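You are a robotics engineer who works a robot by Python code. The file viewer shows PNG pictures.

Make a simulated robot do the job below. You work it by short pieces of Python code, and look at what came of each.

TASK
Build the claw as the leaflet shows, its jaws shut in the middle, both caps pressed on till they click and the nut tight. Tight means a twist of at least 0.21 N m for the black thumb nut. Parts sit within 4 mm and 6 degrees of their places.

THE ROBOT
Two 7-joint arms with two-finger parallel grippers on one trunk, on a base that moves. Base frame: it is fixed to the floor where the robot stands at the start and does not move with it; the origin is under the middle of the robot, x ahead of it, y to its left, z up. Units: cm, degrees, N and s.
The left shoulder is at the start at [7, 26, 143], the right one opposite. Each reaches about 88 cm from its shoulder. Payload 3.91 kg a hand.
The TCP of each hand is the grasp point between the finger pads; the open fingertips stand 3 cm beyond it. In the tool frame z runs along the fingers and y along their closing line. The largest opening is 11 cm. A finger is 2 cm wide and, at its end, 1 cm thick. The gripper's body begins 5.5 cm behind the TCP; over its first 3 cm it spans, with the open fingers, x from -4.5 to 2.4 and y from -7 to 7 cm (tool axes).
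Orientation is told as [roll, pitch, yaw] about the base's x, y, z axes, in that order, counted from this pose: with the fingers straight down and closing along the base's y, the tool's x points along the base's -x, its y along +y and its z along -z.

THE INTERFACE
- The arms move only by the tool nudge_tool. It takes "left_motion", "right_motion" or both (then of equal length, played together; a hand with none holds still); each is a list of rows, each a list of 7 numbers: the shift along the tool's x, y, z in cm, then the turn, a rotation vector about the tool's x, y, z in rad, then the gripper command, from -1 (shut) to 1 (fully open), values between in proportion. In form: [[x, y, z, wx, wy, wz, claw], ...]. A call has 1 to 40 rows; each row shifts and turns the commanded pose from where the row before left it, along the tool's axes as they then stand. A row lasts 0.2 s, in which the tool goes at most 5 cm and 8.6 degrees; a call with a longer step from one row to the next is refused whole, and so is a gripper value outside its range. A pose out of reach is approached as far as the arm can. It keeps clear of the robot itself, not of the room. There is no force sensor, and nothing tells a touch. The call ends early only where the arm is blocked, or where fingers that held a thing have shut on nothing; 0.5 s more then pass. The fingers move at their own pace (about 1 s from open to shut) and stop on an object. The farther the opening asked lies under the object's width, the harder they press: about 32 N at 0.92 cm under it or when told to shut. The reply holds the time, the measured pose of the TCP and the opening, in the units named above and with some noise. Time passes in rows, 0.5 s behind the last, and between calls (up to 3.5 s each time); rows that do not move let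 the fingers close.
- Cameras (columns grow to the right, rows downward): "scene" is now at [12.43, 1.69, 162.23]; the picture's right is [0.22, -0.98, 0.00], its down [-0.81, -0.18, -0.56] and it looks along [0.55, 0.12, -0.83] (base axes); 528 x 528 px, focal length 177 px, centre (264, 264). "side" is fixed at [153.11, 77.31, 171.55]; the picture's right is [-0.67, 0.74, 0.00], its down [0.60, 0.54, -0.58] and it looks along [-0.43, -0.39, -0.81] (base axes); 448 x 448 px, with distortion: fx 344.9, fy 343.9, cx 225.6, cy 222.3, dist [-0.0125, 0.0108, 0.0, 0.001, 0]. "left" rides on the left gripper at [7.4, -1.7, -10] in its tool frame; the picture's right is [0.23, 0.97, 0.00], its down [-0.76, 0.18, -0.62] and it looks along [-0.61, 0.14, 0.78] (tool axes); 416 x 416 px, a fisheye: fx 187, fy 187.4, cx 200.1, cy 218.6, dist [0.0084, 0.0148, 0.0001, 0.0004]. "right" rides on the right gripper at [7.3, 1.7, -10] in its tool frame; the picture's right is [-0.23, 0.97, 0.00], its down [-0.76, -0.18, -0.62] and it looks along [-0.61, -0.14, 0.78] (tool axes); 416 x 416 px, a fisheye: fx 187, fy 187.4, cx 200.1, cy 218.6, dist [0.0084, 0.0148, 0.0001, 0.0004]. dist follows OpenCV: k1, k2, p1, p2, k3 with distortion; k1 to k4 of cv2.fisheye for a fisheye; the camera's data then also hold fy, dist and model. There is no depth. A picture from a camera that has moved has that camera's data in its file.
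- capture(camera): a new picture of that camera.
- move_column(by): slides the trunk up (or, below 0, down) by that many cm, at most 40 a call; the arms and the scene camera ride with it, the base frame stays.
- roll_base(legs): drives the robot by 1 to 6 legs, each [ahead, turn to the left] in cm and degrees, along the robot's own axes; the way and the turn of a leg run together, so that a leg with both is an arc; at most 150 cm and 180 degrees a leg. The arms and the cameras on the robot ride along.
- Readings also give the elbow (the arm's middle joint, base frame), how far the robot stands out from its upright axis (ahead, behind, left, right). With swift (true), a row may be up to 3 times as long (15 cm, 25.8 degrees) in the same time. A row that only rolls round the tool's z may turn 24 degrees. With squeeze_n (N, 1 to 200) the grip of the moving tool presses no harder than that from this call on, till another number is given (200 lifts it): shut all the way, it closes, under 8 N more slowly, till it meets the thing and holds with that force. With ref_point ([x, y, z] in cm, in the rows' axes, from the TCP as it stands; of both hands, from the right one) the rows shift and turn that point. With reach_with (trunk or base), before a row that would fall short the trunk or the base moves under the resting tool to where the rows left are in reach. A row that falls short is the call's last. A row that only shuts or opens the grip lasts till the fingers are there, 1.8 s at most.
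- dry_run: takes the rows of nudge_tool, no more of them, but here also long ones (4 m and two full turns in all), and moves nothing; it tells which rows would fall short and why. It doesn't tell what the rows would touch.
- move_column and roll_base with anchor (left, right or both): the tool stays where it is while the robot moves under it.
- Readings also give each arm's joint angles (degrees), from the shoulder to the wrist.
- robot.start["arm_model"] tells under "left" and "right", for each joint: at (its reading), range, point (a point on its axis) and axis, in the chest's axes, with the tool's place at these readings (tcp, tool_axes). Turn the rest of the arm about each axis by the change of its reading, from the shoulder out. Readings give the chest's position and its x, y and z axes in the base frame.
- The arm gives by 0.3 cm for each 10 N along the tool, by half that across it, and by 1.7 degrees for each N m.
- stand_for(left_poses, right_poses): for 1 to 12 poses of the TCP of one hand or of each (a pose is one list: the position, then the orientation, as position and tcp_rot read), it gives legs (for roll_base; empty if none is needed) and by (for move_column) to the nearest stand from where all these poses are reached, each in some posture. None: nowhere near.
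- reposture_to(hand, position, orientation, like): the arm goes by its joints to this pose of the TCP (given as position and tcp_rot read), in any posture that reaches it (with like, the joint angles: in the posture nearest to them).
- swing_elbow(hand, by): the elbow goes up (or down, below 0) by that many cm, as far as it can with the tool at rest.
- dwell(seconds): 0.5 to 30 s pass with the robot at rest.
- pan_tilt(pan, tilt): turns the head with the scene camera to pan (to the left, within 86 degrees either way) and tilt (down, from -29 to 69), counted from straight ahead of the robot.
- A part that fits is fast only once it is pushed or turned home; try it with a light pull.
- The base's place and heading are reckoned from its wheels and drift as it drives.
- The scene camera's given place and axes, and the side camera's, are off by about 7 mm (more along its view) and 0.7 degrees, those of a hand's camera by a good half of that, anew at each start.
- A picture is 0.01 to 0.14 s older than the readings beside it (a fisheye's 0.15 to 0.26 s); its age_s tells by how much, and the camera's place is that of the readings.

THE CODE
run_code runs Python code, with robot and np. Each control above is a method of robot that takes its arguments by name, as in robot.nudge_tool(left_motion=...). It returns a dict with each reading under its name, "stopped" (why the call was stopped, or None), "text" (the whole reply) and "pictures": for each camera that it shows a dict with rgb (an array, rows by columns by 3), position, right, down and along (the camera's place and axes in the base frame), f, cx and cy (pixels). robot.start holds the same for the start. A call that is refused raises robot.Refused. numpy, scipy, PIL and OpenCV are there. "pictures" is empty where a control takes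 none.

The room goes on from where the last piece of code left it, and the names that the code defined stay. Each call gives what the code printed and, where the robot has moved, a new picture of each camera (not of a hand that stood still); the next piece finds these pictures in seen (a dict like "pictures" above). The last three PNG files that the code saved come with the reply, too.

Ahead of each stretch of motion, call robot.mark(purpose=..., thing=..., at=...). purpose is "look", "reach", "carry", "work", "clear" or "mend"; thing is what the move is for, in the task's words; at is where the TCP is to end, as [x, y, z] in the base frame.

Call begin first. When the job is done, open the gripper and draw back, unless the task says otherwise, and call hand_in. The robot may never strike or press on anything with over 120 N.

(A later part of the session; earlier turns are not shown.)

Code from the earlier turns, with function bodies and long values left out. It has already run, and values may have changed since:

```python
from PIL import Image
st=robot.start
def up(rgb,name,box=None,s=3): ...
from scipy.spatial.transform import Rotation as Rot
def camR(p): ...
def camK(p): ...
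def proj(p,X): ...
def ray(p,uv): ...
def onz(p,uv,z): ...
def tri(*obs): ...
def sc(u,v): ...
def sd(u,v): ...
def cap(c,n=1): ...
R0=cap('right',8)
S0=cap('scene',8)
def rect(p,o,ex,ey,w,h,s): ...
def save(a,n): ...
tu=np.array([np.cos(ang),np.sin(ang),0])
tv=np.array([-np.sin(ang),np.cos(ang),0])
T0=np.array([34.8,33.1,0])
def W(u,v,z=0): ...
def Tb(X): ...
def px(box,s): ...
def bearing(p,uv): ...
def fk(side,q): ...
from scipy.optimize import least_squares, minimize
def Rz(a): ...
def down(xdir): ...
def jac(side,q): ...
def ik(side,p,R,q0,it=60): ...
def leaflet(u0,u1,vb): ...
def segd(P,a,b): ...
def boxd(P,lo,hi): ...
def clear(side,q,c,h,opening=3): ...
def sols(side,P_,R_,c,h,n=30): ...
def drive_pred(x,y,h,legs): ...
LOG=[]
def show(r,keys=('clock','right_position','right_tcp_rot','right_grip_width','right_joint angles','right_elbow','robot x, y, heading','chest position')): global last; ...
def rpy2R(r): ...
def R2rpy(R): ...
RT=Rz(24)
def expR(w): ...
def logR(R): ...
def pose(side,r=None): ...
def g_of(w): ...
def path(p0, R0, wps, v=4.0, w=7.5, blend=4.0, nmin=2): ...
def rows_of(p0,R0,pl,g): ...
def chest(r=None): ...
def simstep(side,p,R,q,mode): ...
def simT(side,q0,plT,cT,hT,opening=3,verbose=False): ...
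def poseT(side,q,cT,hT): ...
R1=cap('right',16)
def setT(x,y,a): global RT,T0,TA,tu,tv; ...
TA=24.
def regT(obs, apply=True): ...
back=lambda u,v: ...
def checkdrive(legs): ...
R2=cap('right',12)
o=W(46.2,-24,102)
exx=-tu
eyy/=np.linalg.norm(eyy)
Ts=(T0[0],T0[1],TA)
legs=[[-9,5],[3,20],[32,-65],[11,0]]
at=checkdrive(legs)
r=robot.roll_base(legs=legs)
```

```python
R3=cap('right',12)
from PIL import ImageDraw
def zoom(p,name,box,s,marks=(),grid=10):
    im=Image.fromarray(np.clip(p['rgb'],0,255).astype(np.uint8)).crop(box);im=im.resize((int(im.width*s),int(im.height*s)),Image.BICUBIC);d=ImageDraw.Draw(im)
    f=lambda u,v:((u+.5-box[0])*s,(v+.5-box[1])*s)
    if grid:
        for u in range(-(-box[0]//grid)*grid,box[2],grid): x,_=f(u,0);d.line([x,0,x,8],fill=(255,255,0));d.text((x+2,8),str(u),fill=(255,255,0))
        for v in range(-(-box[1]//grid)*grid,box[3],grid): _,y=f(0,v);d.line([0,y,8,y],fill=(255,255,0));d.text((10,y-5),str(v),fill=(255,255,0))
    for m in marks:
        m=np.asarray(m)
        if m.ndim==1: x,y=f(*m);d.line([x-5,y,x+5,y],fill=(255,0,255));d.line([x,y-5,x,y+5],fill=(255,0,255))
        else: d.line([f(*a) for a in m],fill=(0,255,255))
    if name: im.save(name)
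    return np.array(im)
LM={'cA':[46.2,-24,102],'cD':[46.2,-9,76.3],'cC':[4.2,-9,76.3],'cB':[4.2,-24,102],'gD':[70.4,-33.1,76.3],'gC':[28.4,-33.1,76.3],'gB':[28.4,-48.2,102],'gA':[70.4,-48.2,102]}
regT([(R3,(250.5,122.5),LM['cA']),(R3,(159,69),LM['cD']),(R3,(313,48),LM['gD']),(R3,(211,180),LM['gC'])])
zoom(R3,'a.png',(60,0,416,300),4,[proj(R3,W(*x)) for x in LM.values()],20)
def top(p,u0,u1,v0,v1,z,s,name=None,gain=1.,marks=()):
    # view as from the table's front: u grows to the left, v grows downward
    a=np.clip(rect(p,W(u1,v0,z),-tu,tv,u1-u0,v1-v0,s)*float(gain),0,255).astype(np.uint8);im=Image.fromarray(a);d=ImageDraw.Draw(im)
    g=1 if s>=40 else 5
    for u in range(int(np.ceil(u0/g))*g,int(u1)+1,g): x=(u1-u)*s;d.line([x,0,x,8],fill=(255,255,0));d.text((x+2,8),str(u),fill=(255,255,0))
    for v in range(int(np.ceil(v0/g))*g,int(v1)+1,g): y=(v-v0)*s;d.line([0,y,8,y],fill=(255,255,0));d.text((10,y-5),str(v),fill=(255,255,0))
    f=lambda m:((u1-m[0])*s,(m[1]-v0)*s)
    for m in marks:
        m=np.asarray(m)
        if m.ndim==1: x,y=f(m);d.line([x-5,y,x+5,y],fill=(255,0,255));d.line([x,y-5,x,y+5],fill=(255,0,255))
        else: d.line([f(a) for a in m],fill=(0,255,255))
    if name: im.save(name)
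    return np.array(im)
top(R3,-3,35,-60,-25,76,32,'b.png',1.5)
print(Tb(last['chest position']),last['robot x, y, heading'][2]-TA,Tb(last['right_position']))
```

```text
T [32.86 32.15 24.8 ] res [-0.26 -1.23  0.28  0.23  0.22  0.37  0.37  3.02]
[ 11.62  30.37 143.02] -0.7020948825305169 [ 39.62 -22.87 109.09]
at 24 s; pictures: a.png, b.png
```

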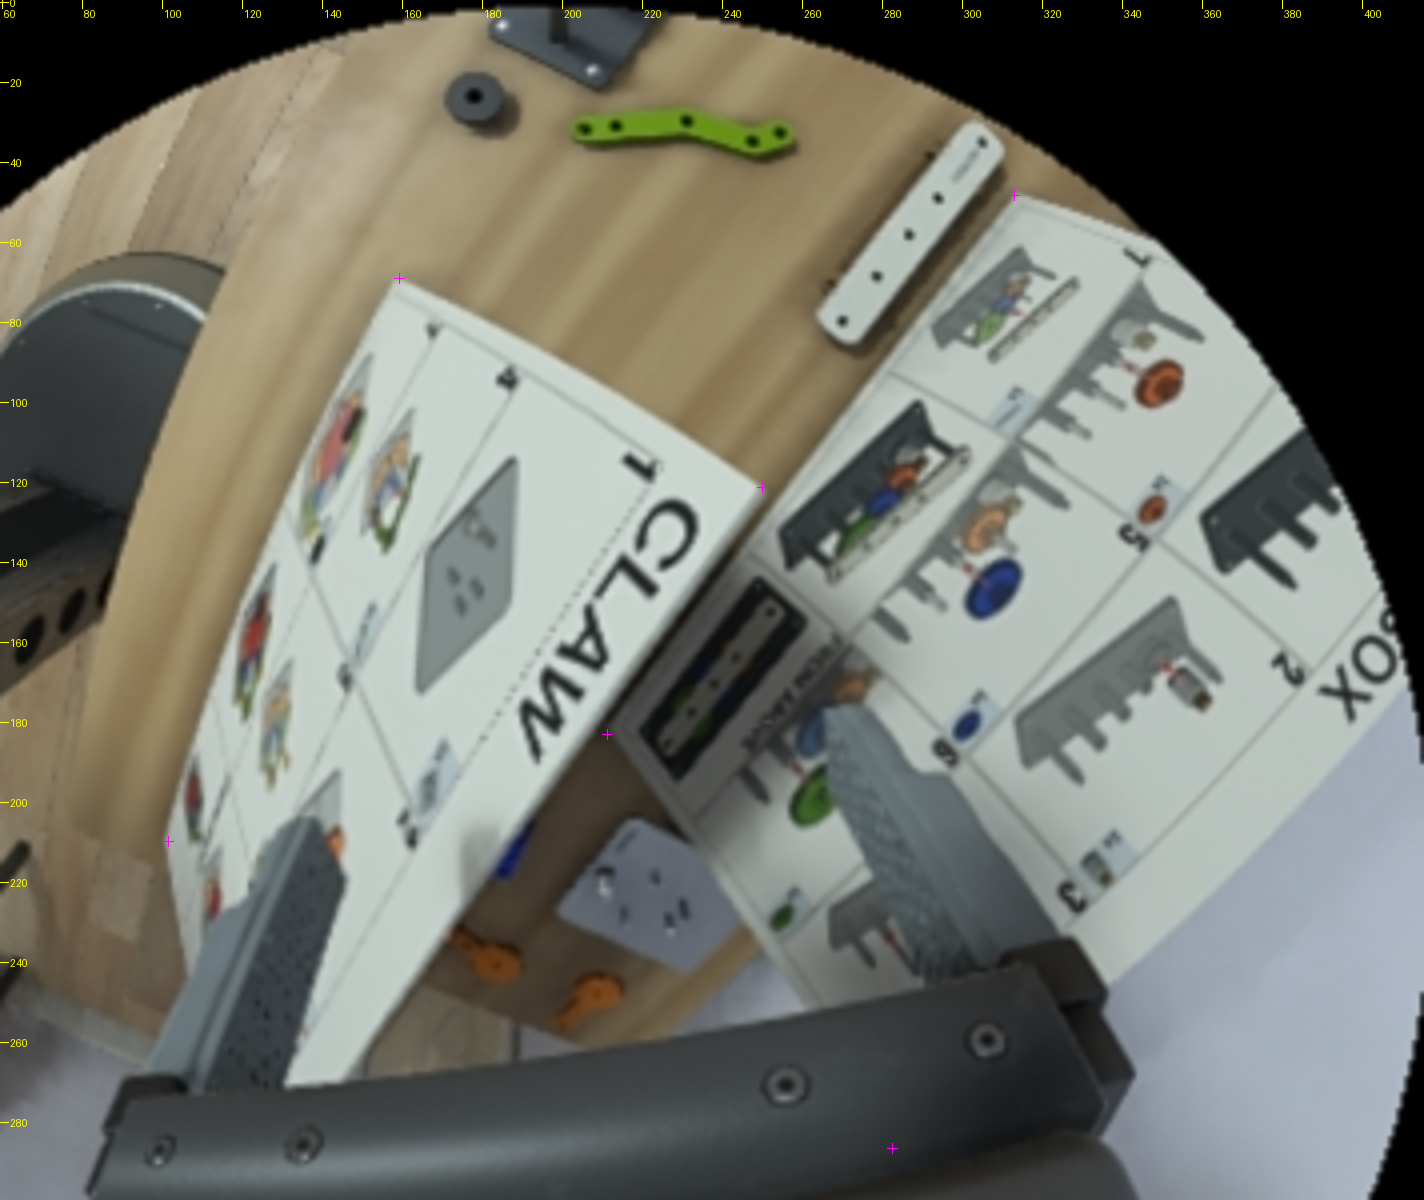

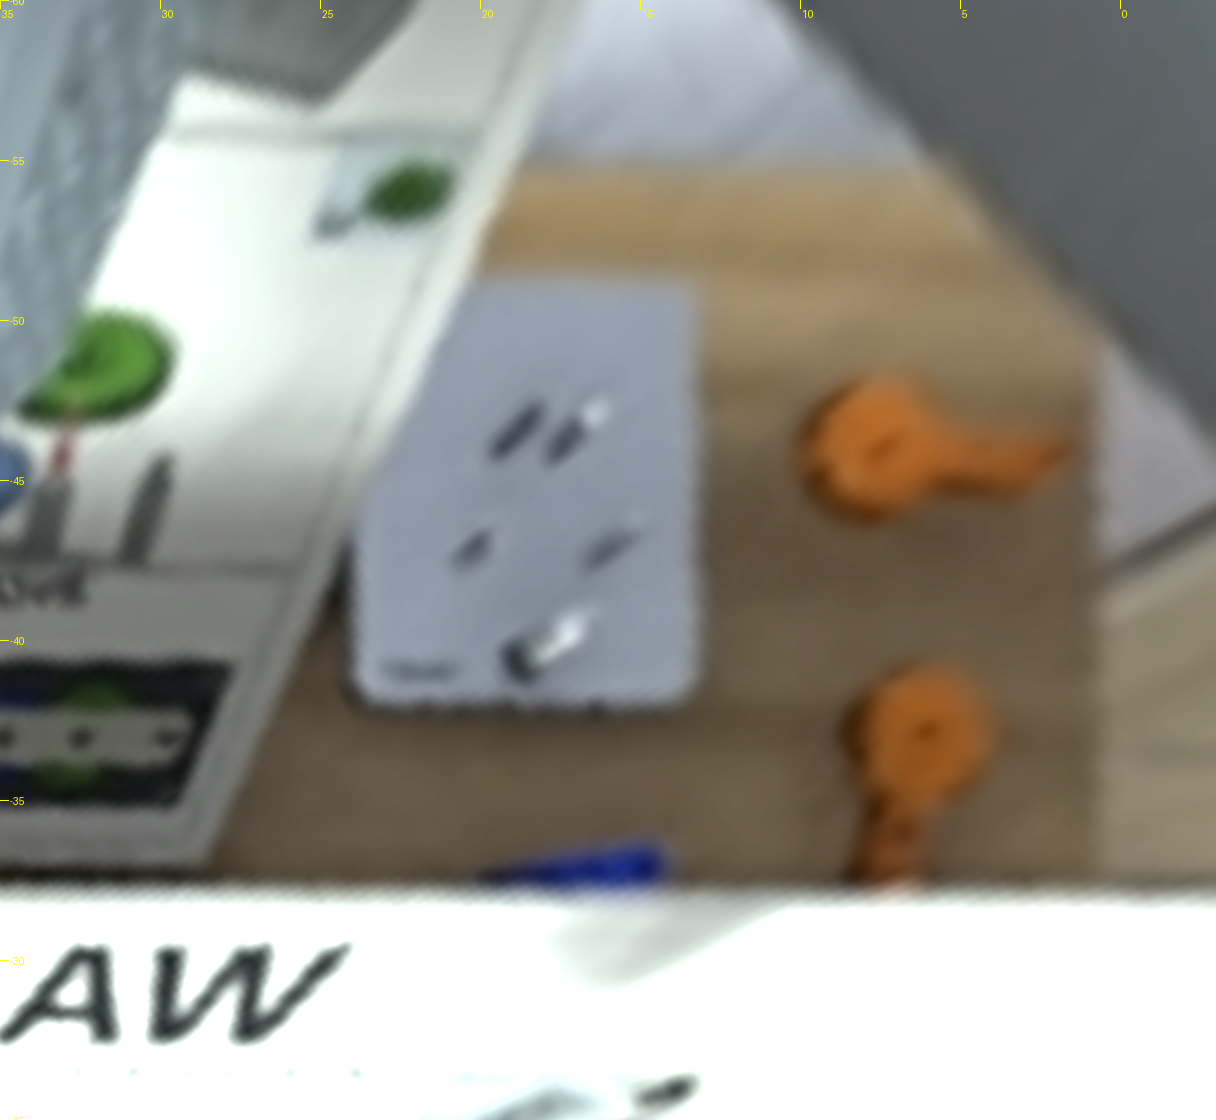

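```python
# nominal camera mount from the readings
def mount(side,pic,r):
    p,R=pose(side,r);return R.T@(pic['position']-p),R.T@camR(pic)
ms=[mount('right',R0,st),mount('right',R1,LOG[2]),mount('right',R2,LOG[3]),mount('right',R3,LOG[-1])]
for t,R in ms: print(t.round(3).tolist(),np.degrees(logR(R@ms[0][1].T)))
MT={'right':(np.mean([m[0] for m in ms],0),Rot.from_matrix([m[1] for m in ms]).mean().as_matrix())}
def toolof(pic,side='right'):
    t,Rm=MT[side];R=camR(pic)@Rm.T;return np.asarray(pic['position'])-R@t,R
GR={'right':1.,'left':1.}
VIEWS=[]
def look(side='right',n=12):
    global cur
    p=cap(side,n);p['side']=side;p['read']=LOG[-1];p['T']=(T0[0],T0[1],TA);VIEWS.append(p);cur=p
    if side in MT:
        a,R=toolof(p,side);print('view',len(VIEWS)-1,'tool T',Tb(a),'tilt/az',np.degrees((RT.T@R)[:2,2]),round(np.degrees(np.arctan2(*(RT.T@R)[1::-1,0])),2),'mount',mount(side,p,last)[0])
    return p
def stateT():
    c,Rc=chest();return Tb(c),np.degrees(np.arctan2(Rc[1,0],Rc[0,0]))-TA
def nowT(side='right'):
    p,R=toolof(cap(side,1),side) if side in MT else pose(side)
    return Tb(p),RT.T@R
def plan(wps,side='right',opening=None,sim=True,**kw):
    p,R=nowT(side);pl=path(p,R,[(a,down(b) if np.ndim(b)==0 else b) for a,b in wps],**kw)
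    if sim: simT(side,last[side+'_joint angles'],pl,*stateT(),opening if opening is not None else last[side+'_grip_width'])
    return dict(p=p,R=R,pl=pl,side=side,g=None if opening is None else g_of(opening))
def go(pn,purpose=None,thing=None,**kw):
    s=pn['side']
    if pn['g'] is not None: GR[s]=pn['g'] if np.ndim(pn['g'])==0 else pn['g'][-1]
    if purpose: robot.mark(purpose=purpose,thing=thing,at=W(*pn['pl'][-1][0]).round(1).tolist())
    rows=rows_of(pn['p'],pn['R'],pn['pl'],GR[s] if pn['g'] is None else pn['g'])
    r=robot.nudge_tool(**{s+'_motion':rows},**kw)
    show(r,('clock',s+'_position',s+'_grip_width',s+'_joint angles',s+'_elbow','chest position'));print('target',pn['pl'][-1][0]);return r
pn=plan([([28,-33,109],35),([12,-41,106],15)],opening=4)
go(pn,'reach','first orange gear');V0=look()
```

```text
[7.29, 1.703, -9.903] [0. 0. 0.]
[7.4, 1.805, -9.98] [0.2  0.12 0.11]
[7.532, 1.754, -10.04] [0.2  0.12 0.1 ]
[7.298, 1.598, -9.873] [0.04 0.18 0.05]
 m 0 [  22.  114. -110.  100.   -4.   12. -115.] el [ 12. -31. 155.] {'claw': 3.8, 'gear': 10.5, 'turn': 55.4, 'wall': 10.1} 
 m 1 [   6.  112. -104.  100.    7.   12. -110.] el [ 16. -32. 154.] {'claw': 3.8, 'gear': 10.5, 'turn': 55.4, 'wall': 10.1} 
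 m 2 [  22.  114. -110.  100.   -4.   12. -115.] el [ 12. -31. 155.] {'claw': 3.8, 'gear': 10.5, 'turn': 55.4, 'wall': 10.1} 
clock 26.2 
right_position [61.04, -0.09, 105.93] ('T', array([ 12.06, -41.09, 105.93]))
right_grip_width 4.03 
right_joint angles [24.3, 114.8, -109.8, 100.6, -6.5, 11.9, -115.3] 
right_elbow [56.83, 8.52, 154.3] ('T', array([ 11.85, -31.5 , 154.3 ]))
chest position [30.74, 64.57, 142.97] ('T', array([ 11.68,  30.32, 142.97]))
target [ 12. -41. 106.]
view 0 tool T [ 12.27 -41.01 106.  ] tilt/az [-0.32  0.17] 14.99 mount [  7.62   1.71 -10.01]
at 26 s; pictures: scene, right, side
```

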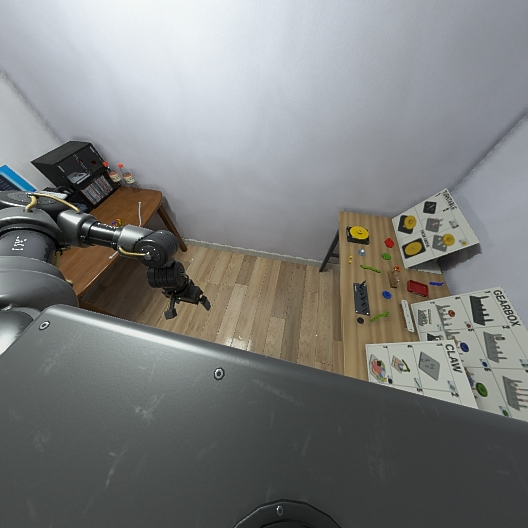

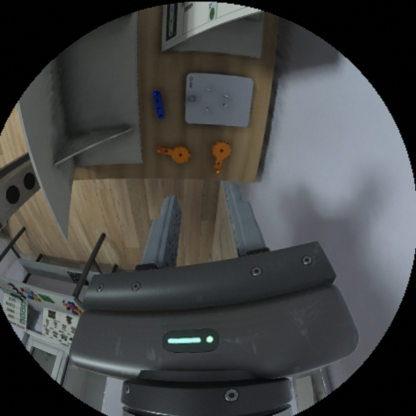

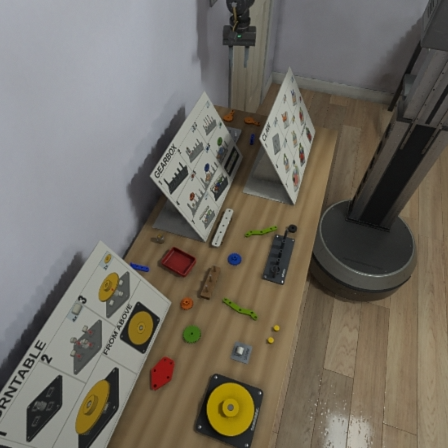

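```python
robot.mark(purpose='reach',thing='first orange gear',at=W(12,-41,94).round(1).tolist())
r=robot.move_column(by=-12);show(r);V1=look()
top(V0,-3,35,-60,-22,75.6,30,'a.png',1.5);top(V1,-3,35,-60,-22,75.6,30,'b.png',1.5);
```

```text
clock 28.3 
right_position [61.16, 0.18, 94.11] ('T', array([ 12.28, -40.89,  94.11]))
right_tcp_rot [-0.1, -0.3, -140.2] 
right_grip_width 4.03 
right_joint angles [24.6, 114.8, -109.7, 100.7, -7.0, 11.8, -115.5] 
right_elbow [56.17, 8.36, 142.43] ('T', array([ 11.18, -31.37, 142.43]))
robot x, y, heading [30.87, 64.73, 24.1] 
chest position [30.86, 64.63, 130.99] ('T', array([ 11.81,  30.32, 130.99]))
view 1 tool T [ 12.21 -40.93  94.06] tilt/az [-0.32  0.01] 14.98 mount [ 7.3   1.73 -9.9 ]
at 28 s; pictures: scene, right, left, side, a.png, b.png
```

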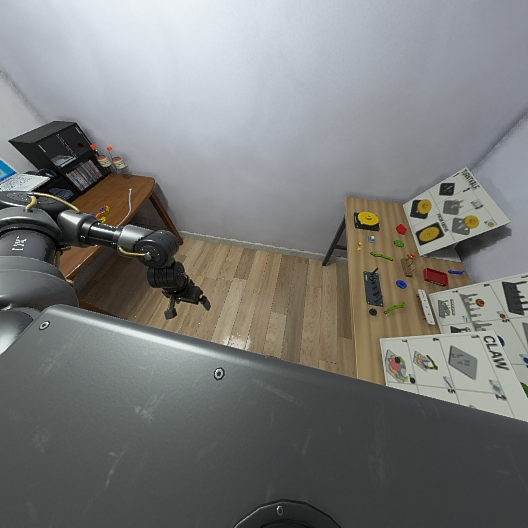

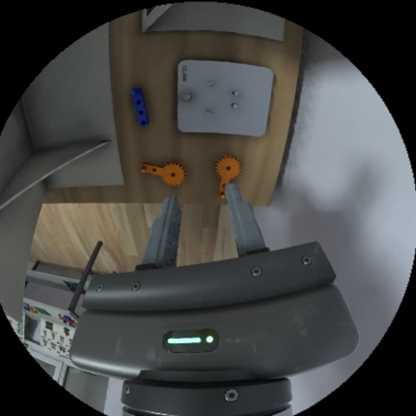

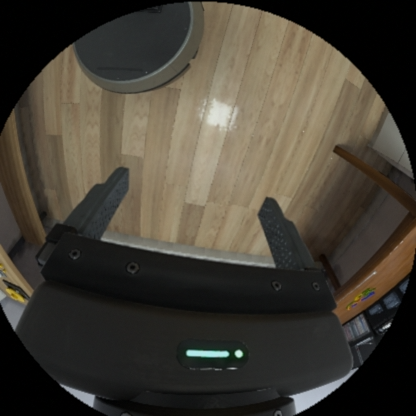

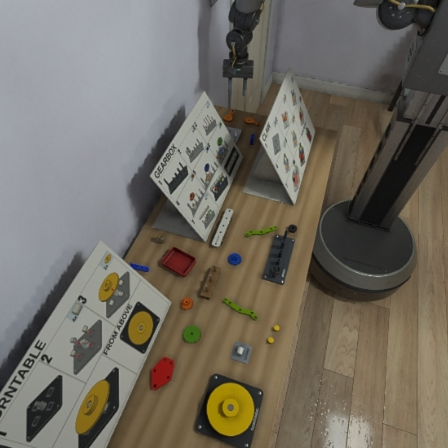

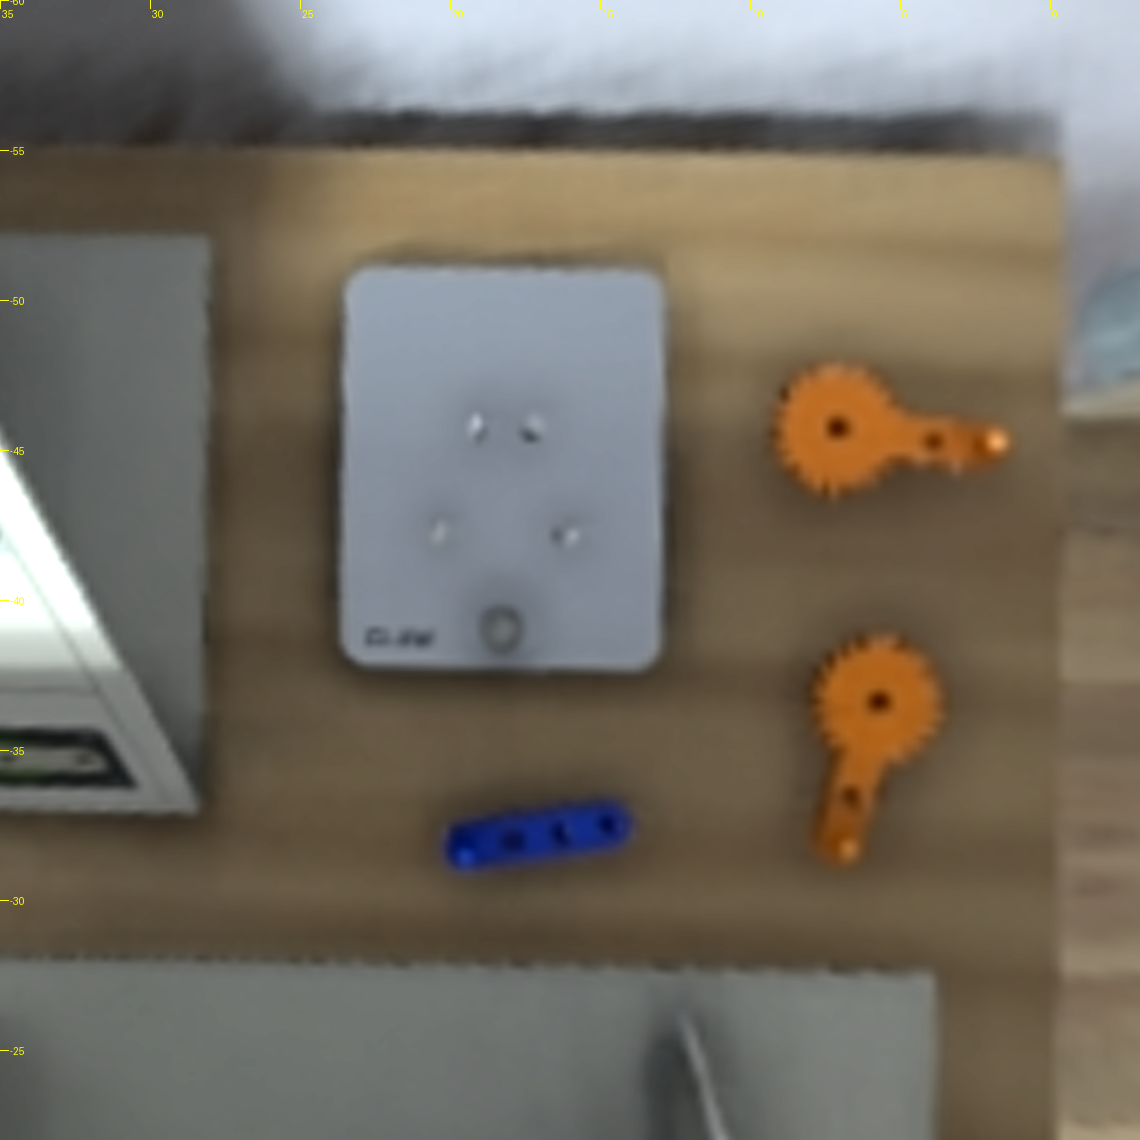

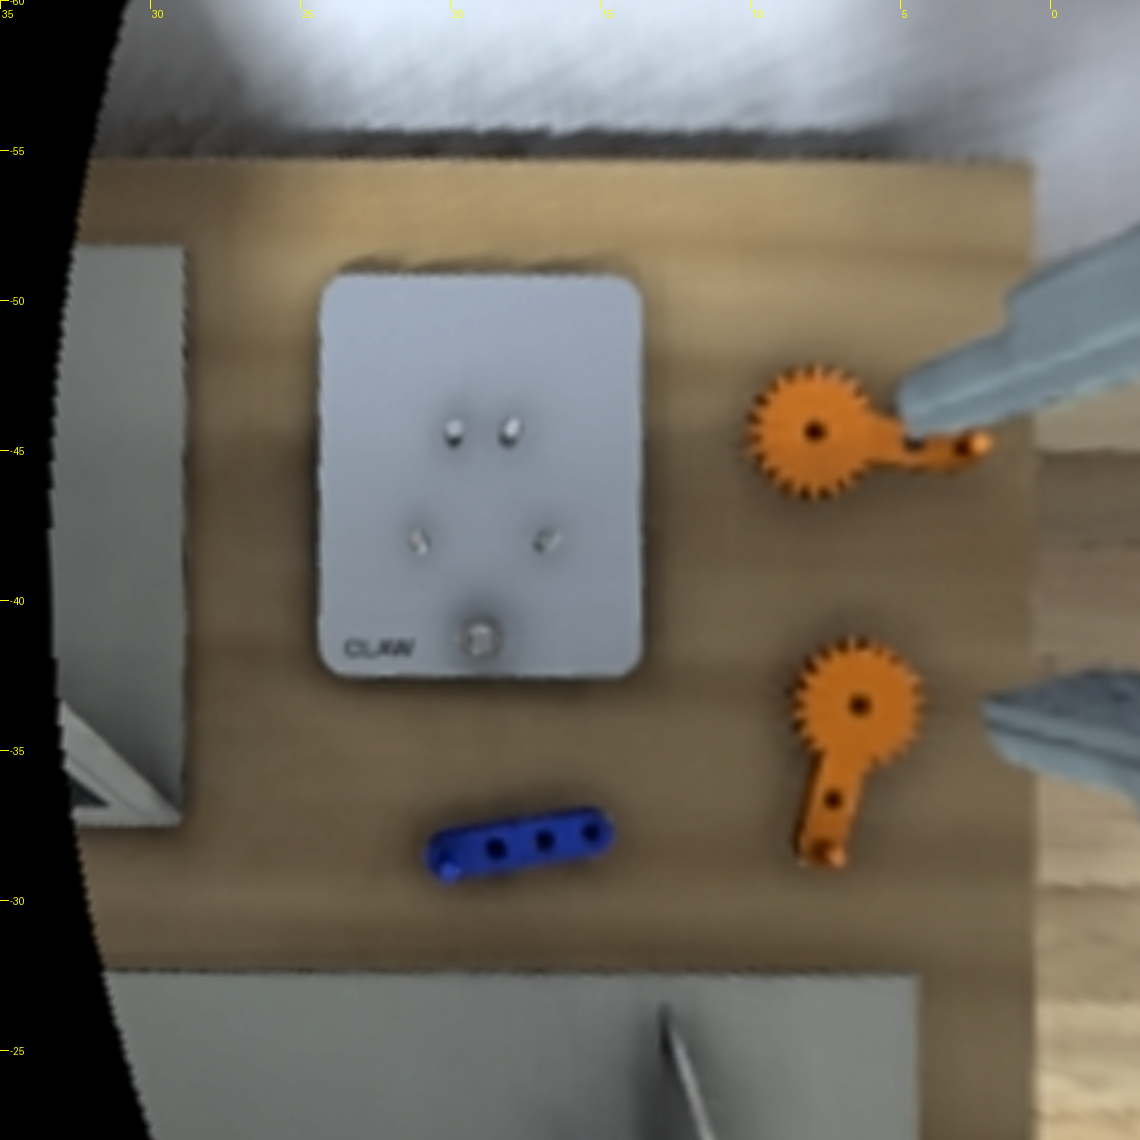

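```python
V1b=look(n=16)
print(V1['position'],V1b['position'],V1['along'].round(4).tolist(),V1b['along'].round(4).tolist(),V1['age_s'],V1b['age_s'],seen['right']['position'])
top(V1b,-3,35,-60,-22,75.6,30,'b.png',1.5);
save(np.hstack([128+4*(V1b['rgb']-V1['rgb']),128+4*(V1b['rgb']-seen['right']['rgb'])]),'a.png')
import os;print(os.listdir('.'))
```

```text
view 2 tool T [ 12.21 -40.93  94.06] tilt/az [-0.32  0.01] 14.98 mount [ 7.3   1.73 -9.9 ]
[ 67.93   3.54 103.97] [ 67.93   3.54 103.97] [-0.5608, -0.2807, -0.7789] [-0.5608, -0.2807, -0.7789] 0.197 0.197 [ 67.93   3.54 103.97]
['now.json', '.link', '.new', 'a.png', '.mark', 'c.png', '.shown', 'printed.txt', 'pics', 'b.png']
at 28 s; pictures: b.png, a.png
```

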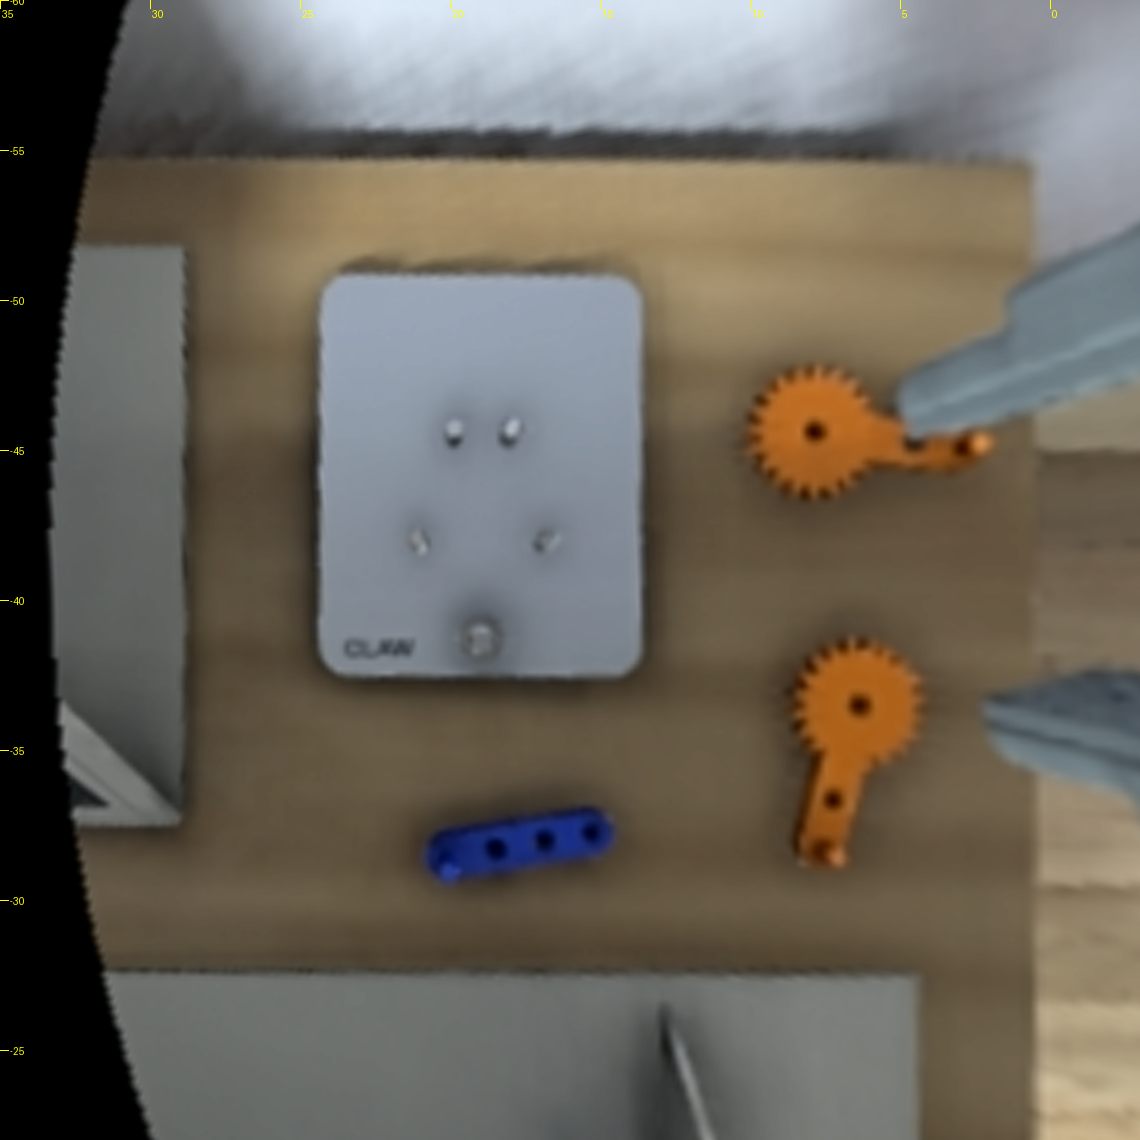

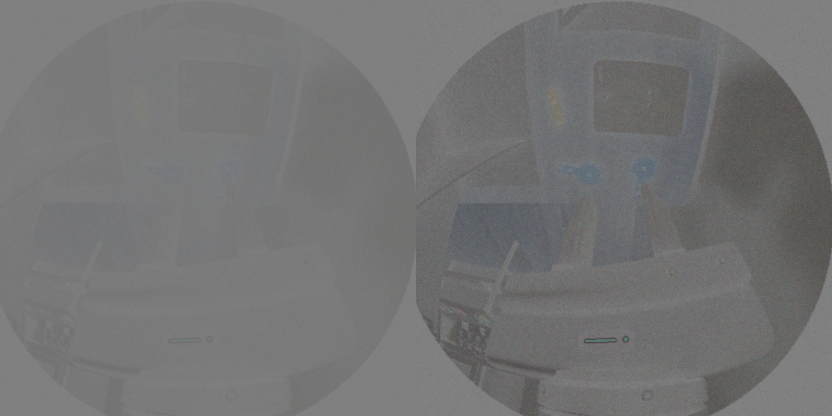

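```python
def path(p0,R0,wps,v=4.0,w=7.5,blend=4.0,nmin=2,rest=2):
    Ps=[np.array(p0,float)]+[np.array(a,float) for a,_ in wps];Rs=[R0]+[b for _,b in wps]
    dur=[max(np.linalg.norm(Ps[i+1]-Ps[i])/v,np.degrees(np.linalg.norm(logR(Rs[i].T@Rs[i+1])))/w,1e-3) for i in range(len(wps))]
    T=np.r_[0,np.cumsum(dur)]
    def at(t):
        t=np.clip(t,0,T[-1]);i=min(np.searchsorted(T,t,'right')-1,len(dur)-1);f=(t-T[i])/dur[i]
        return Ps[i]+f*(Ps[i+1]-Ps[i]),Rs[i]@expR(f*logR(Rs[i].T@Rs[i+1]))
    def sm(t):
        b=min(blend/v,t,T[-1]-t)
        return np.mean([at(t+d)[0] for d in np.linspace(-b,b,9)],0),at(t)[1]
    n=nmin
    while True:
        sp=np.ones(n)
        if n>=4: sp[0]=.5;sp[-2]=.65;sp[-1]=.25
        elif n==3: sp[0]=.7;sp[-1]=.35
        elif n==2: sp[-1]=.5
        if sp.sum()>=T[-1]:break
        n+=1
    out=[sm(t) for t in np.cumsum(sp)/sp.sum()*T[-1]]
    return out+[out[-1]]*rest
def dirv(a): return np.array([np.cos(np.radians(a)),np.sin(np.radians(a)),0])
gA=np.array([8.05,-45.55,0]);aA=-8.3
pn=plan([(gA-3.6*dirv(aA)+[0,0,83],aA)],opening=2.8)
go(pn,'reach','first orange gear');V2=look(n=16)
top(V2,-1,26,-56,-28,75.6,42,'a.png',1.5)
zoom(V2,'b.png',(140,110,280,270),8);
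```

```text
m 0 [  20.   87. -147.   71.   38.   13.  -70.] el [ 17. -33. 127.] {'claw': 11.0, 'gear': 7.3, 'turn': 70.5, 'wall': 6.2} 
 m 1 [ -15.   88. -108.   71.   34.   14.  -73.] el [ 16. -34. 127.] {'claw': 11.0, 'gear': 7.3, 'turn': 70.5, 'wall': 6.2} 
 m 2 [  -1.   88. -123.   71.   35.   14.  -72.] el [ 16. -34. 127.] {'claw': 11.0, 'gear': 7.3, 'turn': 70.5, 'wall': 6.2} 
clock 30.0 
right_position [55.82, -6.86, 82.94] ('T', array([  4.48, -45.04,  82.94]))
right_grip_width 2.84 
right_joint angles [20.0, 86.7, -147.8, 70.2, 39.1, 12.3, -69.0] 
right_elbow [62.0, 8.71, 126.73] ('T', array([ 16.62, -33.5 , 126.73]))
chest position [30.86, 64.65, 130.95] ('T', array([ 11.82,  30.34, 130.95]))
target [  4.49 -45.03  83.  ]
view 3 tool T [  4.55 -45.15  82.9 ] tilt/az [ 0.35 -0.14] -8.35 mount [ 7.45  1.82 -9.92]
at 30 s; pictures: scene, right, side, a.png, b.png
```

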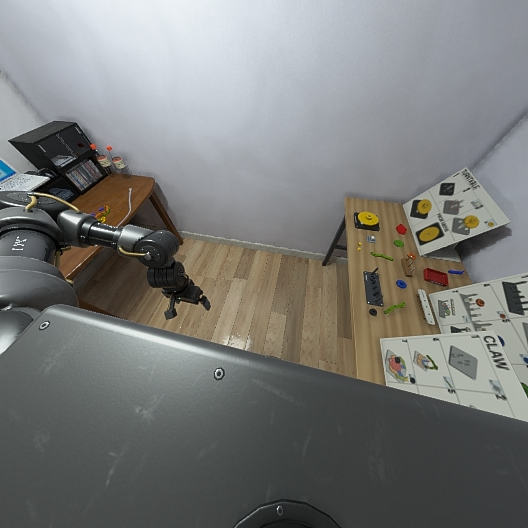

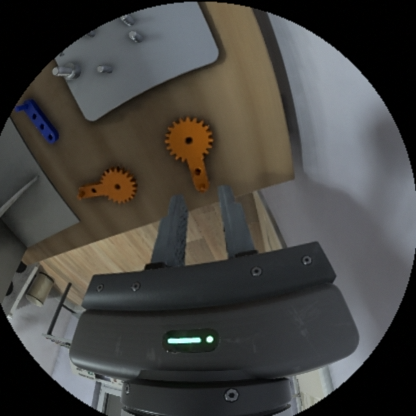

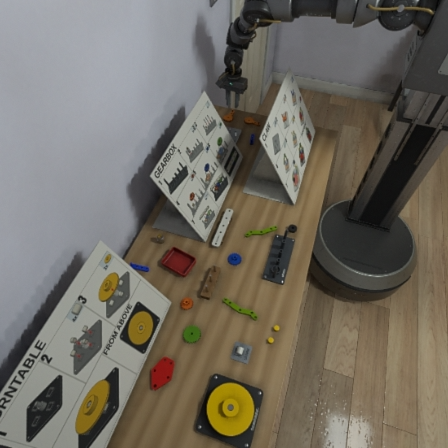

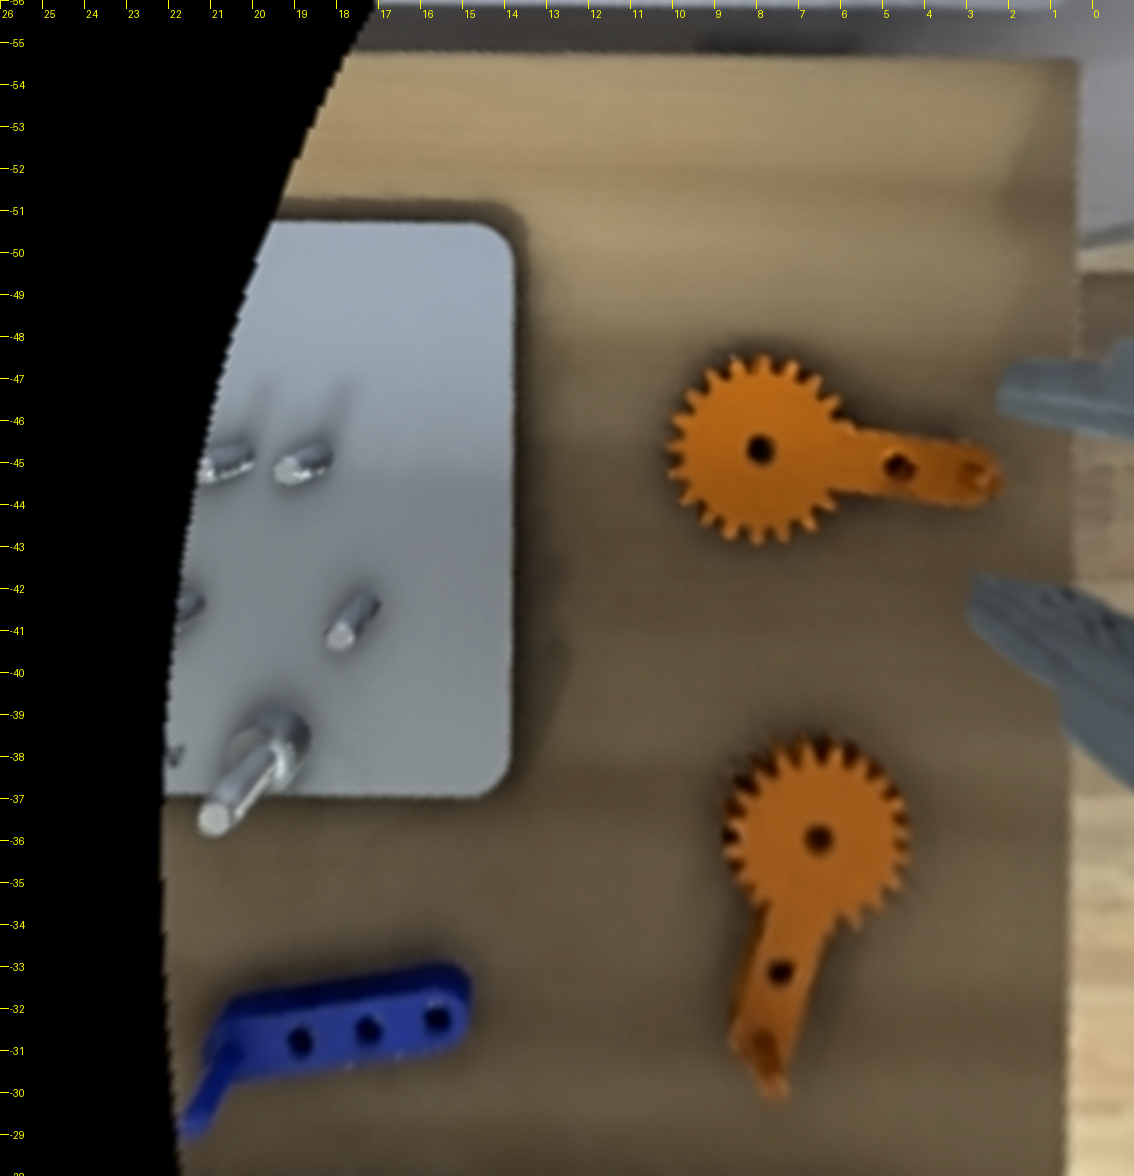

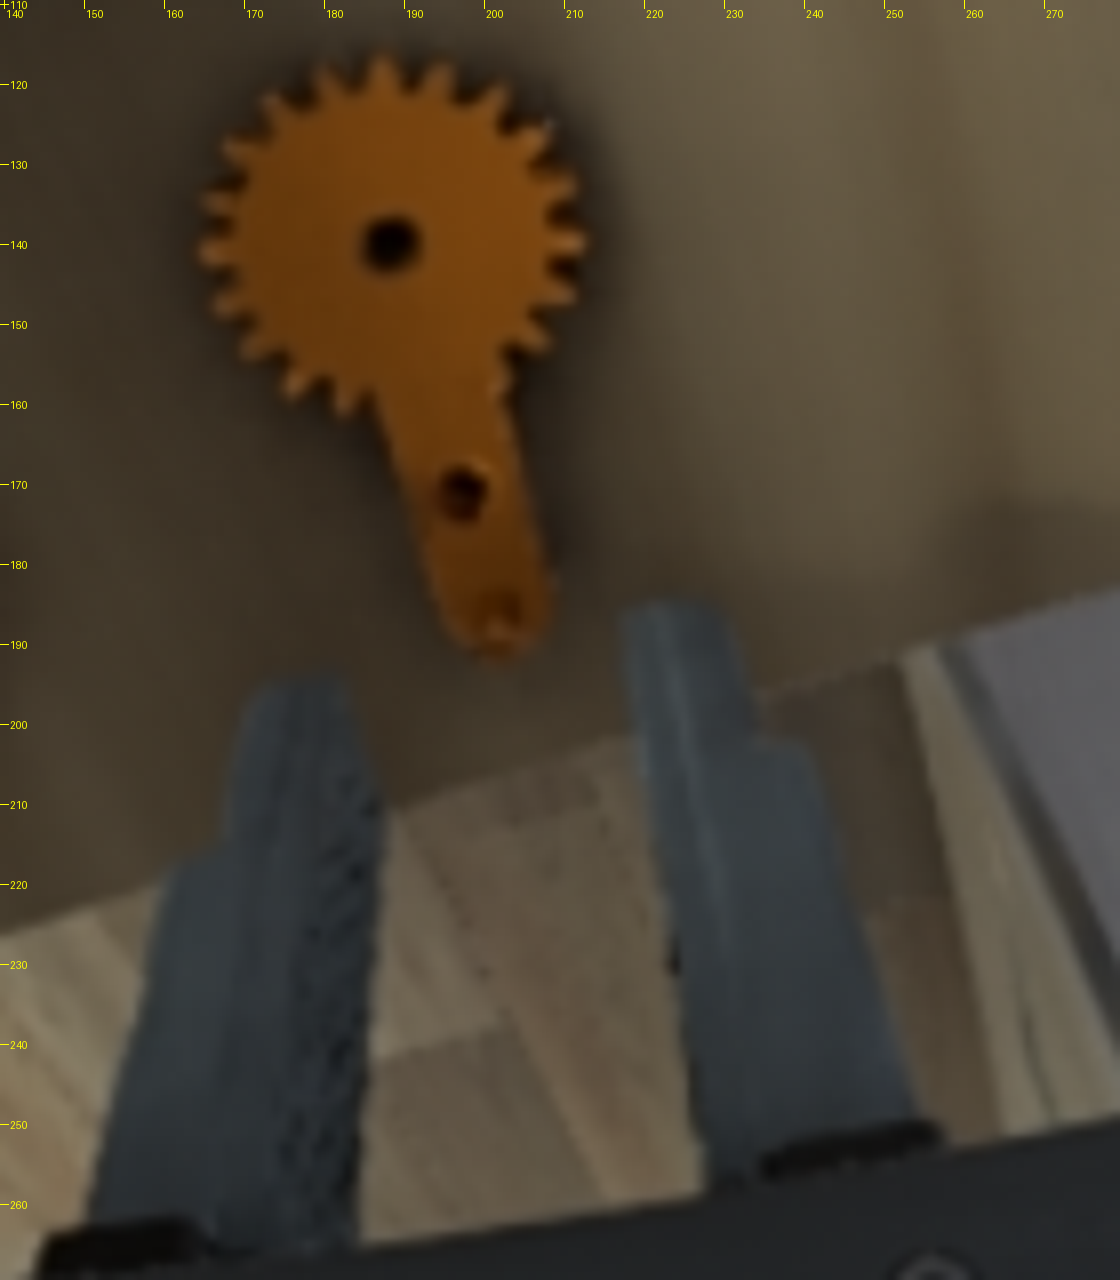

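```python
def toolcam(p,side='right',M=None):
    t,Rm=M or MT[side];q=dict(p);q['position']=t;q['right'],q['down'],q['along']=Rm.T;return q
def finger_lines(w,hx=1.,zt=3.,th=1.):
    L=[]
    for s in(-1,1):
        y=s*w/2
        for a,b in [((hx,y,-4),(hx,y,zt)),((hx,y,zt),(-hx,y,zt)),((-hx,y,zt),(-hx,y,-3)),((hx,y,zt),(hx,y+s*th,zt))]:
            L.append(np.linspace(a,b,12))
    return L
def gain(p,g): q=dict(p);q['rgb']=np.clip(p['rgb']*g,0,255);return q
ims=[]
for p,w,boxes in [(R1,11.01,[(105,195,155,275),(255,170,305,250)]),(gain(V0,1.5),4.03,[(140,190,190,270),(212,175,262,255)])]:
    for b in boxes: ims.append(zoom(p,None,b,8,[proj(toolcam(p),l) for l in finger_lines(w)]))
save(np.hstack(ims),'a.png')
ims=[]
for p,w,boxes in [(R1,11.01,[(120,197,150,227),(260,170,290,200)]),(gain(V0,1.5),4.03,[(158,190,188,220),(215,175,245,205)])]:
    ims.append(np.hstack([zoom(p,None,b,20,grid=5) for b in boxes]))
save(np.vstack(ims),'b.png')
```

```text
at 30 s; pictures: a.png, b.png
```

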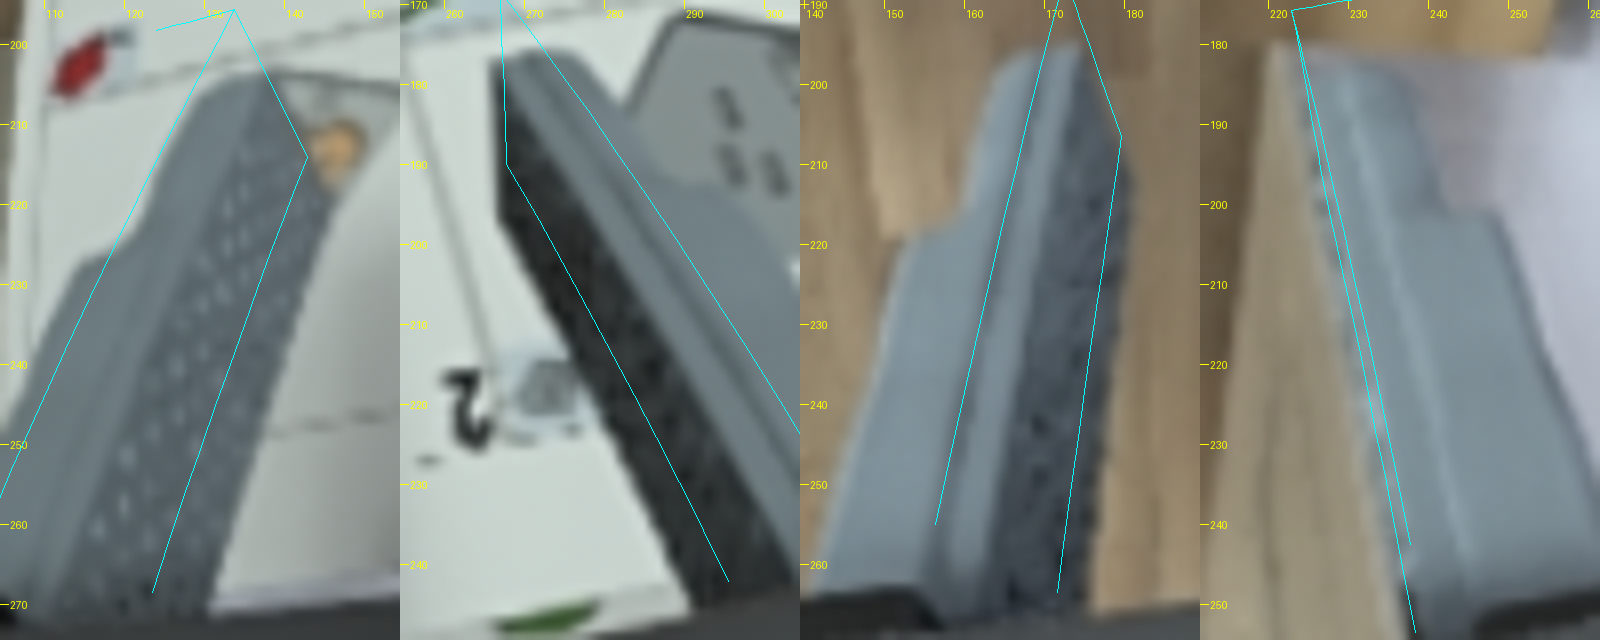

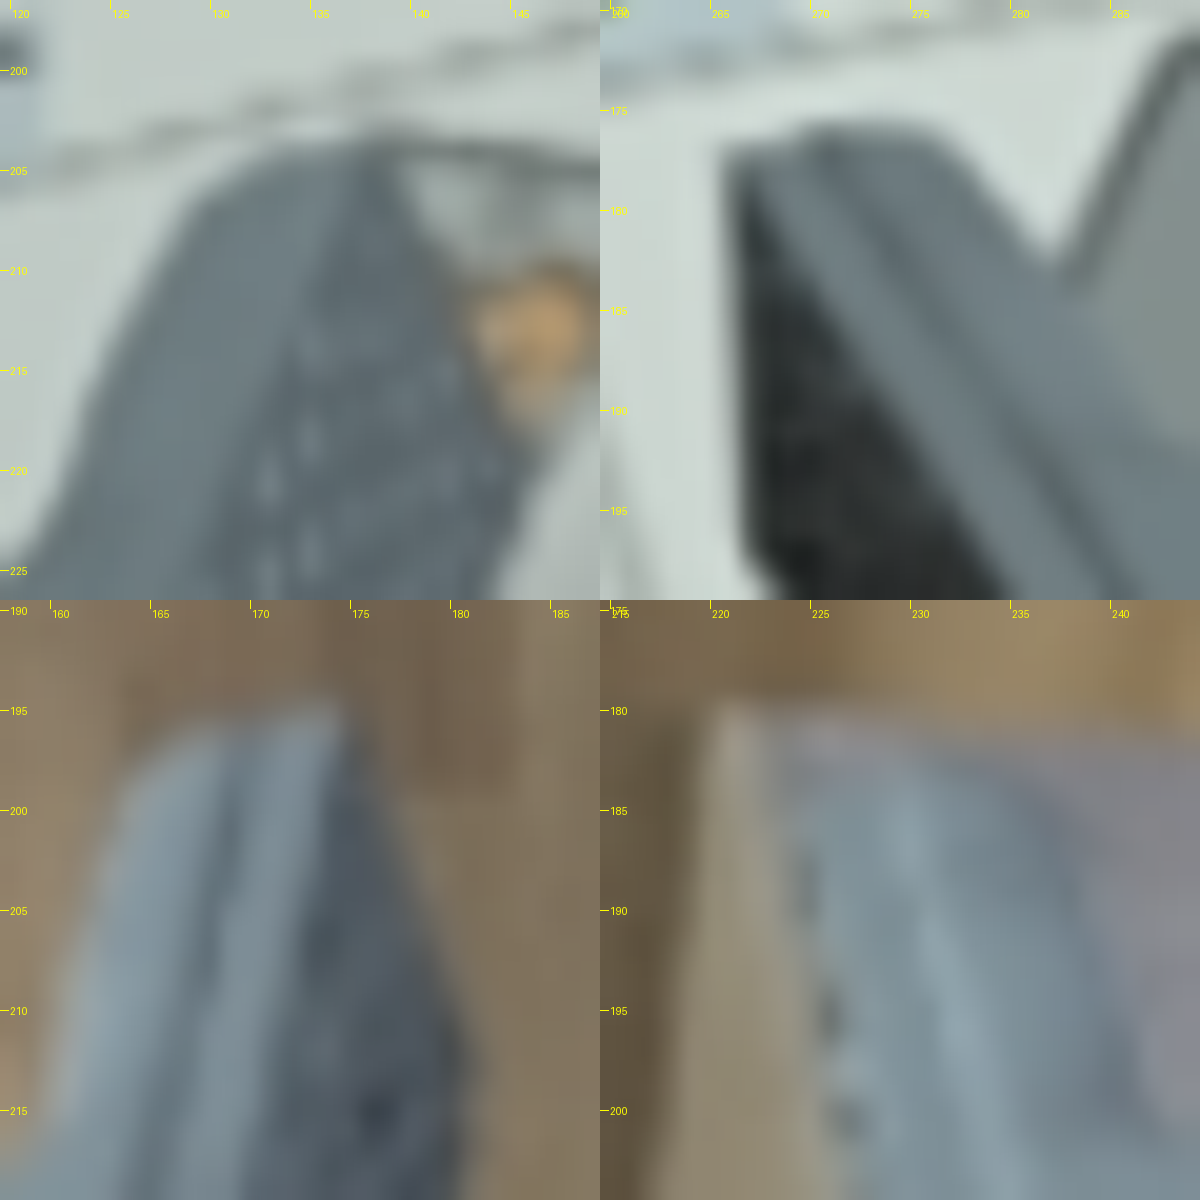

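```python
from scipy.ndimage import map_coordinates, gaussian_filter1d
def samp(img,uv): return np.stack([map_coordinates(img[...,c],[uv[...,1],uv[...,0]],order=3,mode='nearest') for c in range(img.shape[2])],-1)
def edges(img,uv,nr,rng_=2.5,sign=0):
    # subpixel edge offset along the normals; img HxWxC
    s=np.arange(-rng_,rng_+1e-6,.125);pr=samp(img,uv[:,None,:]+s[None,:,None]*nr[:,None,:])
    g=gaussian_filter1d(pr,3,axis=1,order=1,mode='nearest')*8
    m=np.linalg.norm(g,axis=2) if sign==0 else np.maximum(sign*g[...,0],0)
    i=m.argmax(1);ok=(i>2)&(i<len(s)-3);i=np.clip(i,1,len(s)-2);k=np.arange(len(i))
    a,b,c=m[k,i-1],m[k,i],m[k,i+1];d=np.clip(.5*(a-c)/np.minimum(a-2*b+c,-1e-9),-1,1)
    return s[i]+d*.125,b*ok
ms=[mount('right',R0,st),mount('right',R1,LOG[2]),mount('right',R2,LOG[3])]+[mount('right',v,v['read']) for v in (V0,V1,V2)]
MT['right']=(np.array([7.34,1.72,-9.96]),Rot.from_matrix([m[1] for m in ms]).mean().as_matrix());print(np.mean([m[0] for m in ms],0),MT['right'][1].round(4).tolist())
cobs=[(11.01,1,-1,(138.7,203.0)),(11.01,-1,-1,(146.7,219)),(11.01,1,1,(265.7,177)),(11.01,-1,1,(266.7,197)),(4.03,1,-1,(174.8,194.4)),(4.03,-1,-1,(181.5,211.7)),(4.03,1,1,(224.2,183.8)),(2.84,1,-1,(182.3,193.3)),(2.84,-1,-1,(188,210.5)),(2.84,1,1,(217,185.2))]
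def Mof(x,side='right'): return (MT[side][0]+x[:3],expR(np.radians(x[3:6]))@MT[side][1])
def fc_(x): 
    c=toolcam(V2,M=Mof(x));return np.r_[np.concatenate([proj(c,[a*x[6],s*w/2,3])-uv for w,a,s,uv in cobs])/.4,x[3:6]/.3,(x[6]-1)/.05]
s=least_squares(fc_,[0,0,0,0,0,0,1]);xm=s.x;print(xm.round(3).tolist(),s.fun)
for it in range(2):
    E=[]
    for p,w in [(R1,11.01),(R2,11.01),(R3,11.01),(R0,11.01),(V0,4.03),(V1b,4.03),(V2,2.84)]:
        c=toolcam(p,M=Mof(xm))
        for sg in(-1,1):
            for a,b in [((.8,3),(-.8,3)),((-1,2.7),(-1,-1.2))]:
                if sg==1 and w<5: 
                    if w>4 or a[0]>0: continue
                    a,b=(1,2.7),(1,-2.5)
                X=np.linspace([a[0],sg*w/2,a[1]],[b[0],sg*w/2,b[1]],14);uv=proj(c,X*[xm[6],1,1]);t=np.gradient(uv,axis=0);t/=np.linalg.norm(t,axis=1)[:,None];n=t@[[0,1],[-1,0]]
                d,m=edges(p['rgb'],uv,n,2);k=m>6
                if k.sum()>3: E.append((X[k],(uv+d[:,None]*n)[k],n[k]))
                if it: print(w,sg,a,np.median(d[k]).round(2) if k.any() else None,k.sum())
    def fe(x):
        c=toolcam(V2,M=Mof(x));return np.r_[np.concatenate([((proj(c,X*[x[6],1,1])-uv)*n).sum(1) for X,uv,n in E])/.5,fc_(x)]
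    s=least_squares(fe,xm,loss='soft_l1');xm=s.x;print(xm.round(3).tolist(),np.sqrt(np.diag(np.linalg.inv(s.jac.T@s.jac))).round(3).tolist())
FE=list(E)
```

```text
[ 7.43  1.75 -9.96] [[-0.2274, -0.7618, -0.6066], [0.9738, -0.1773, -0.1423], [0.0009, -0.6231, 0.7822]]
[0.878, 0.084, -0.235, 0.083, -0.021, 0.032, 0.945] [-1.27 -0.92 -0.87  0.13  0.4  -0.16 -0.16 -1.51  1.76 -0.6   1.08  0.9  -1.04  1.45  0.2  -1.54  1.06  0.77 -1.26  1.43  0.28 -0.07  0.11 -1.1 ]
[0.947, 0.153, -0.182, 0.056, -0.342, 0.438, 0.949] [0.062, 0.038, 0.047, 0.099, 0.301, 0.117, 0.013]
11.01 -1 (0.8, 3) -0.15 14
11.01 -1 (-1, 2.7) -0.29 14
11.01 1 (0.8, 3) -0.15 14
11.01 1 (-1, 2.7) -0.05 14
11.01 -1 (0.8, 3) -0.06 14
11.01 -1 (-1, 2.7) -0.27 13
11.01 1 (0.8, 3) -0.13 14
11.01 1 (-1, 2.7) -0.07 14
11.01 -1 (0.8, 3) -0.39 14
11.01 -1 (-1, 2.7) -0.17 14
11.01 1 (0.8, 3) 0.15 14
11.01 1 (-1, 2.7) 0.19 14
11.01 -1 (0.8, 3) -0.1 14
11.01 -1 (-1, 2.7) -0.23 14
11.01 1 (0.8, 3) -0.07 14
11.01 1 (-1, 2.7) 0.01 13
4.03 -1 (0.8, 3) 0.49 14
4.03 -1 (-1, 2.7) 0.39 14
4.03 -1 (0.8, 3) 0.58 14
4.03 -1 (-1, 2.7) 0.33 14
2.84 -1 (0.8, 3) 0.4 13
2.84 -1 (-1, 2.7) 0.44 14
2.84 1 (1, 2.7) -0.6 14
[0.943, 0.166, -0.18, 0.073, -0.336, 0.489, 0.95] [0.062, 0.038, 0.047, 0.098, 0.301, 0.117, 0.013]
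at 30 s; pictures: none, as the robot has not moved
```

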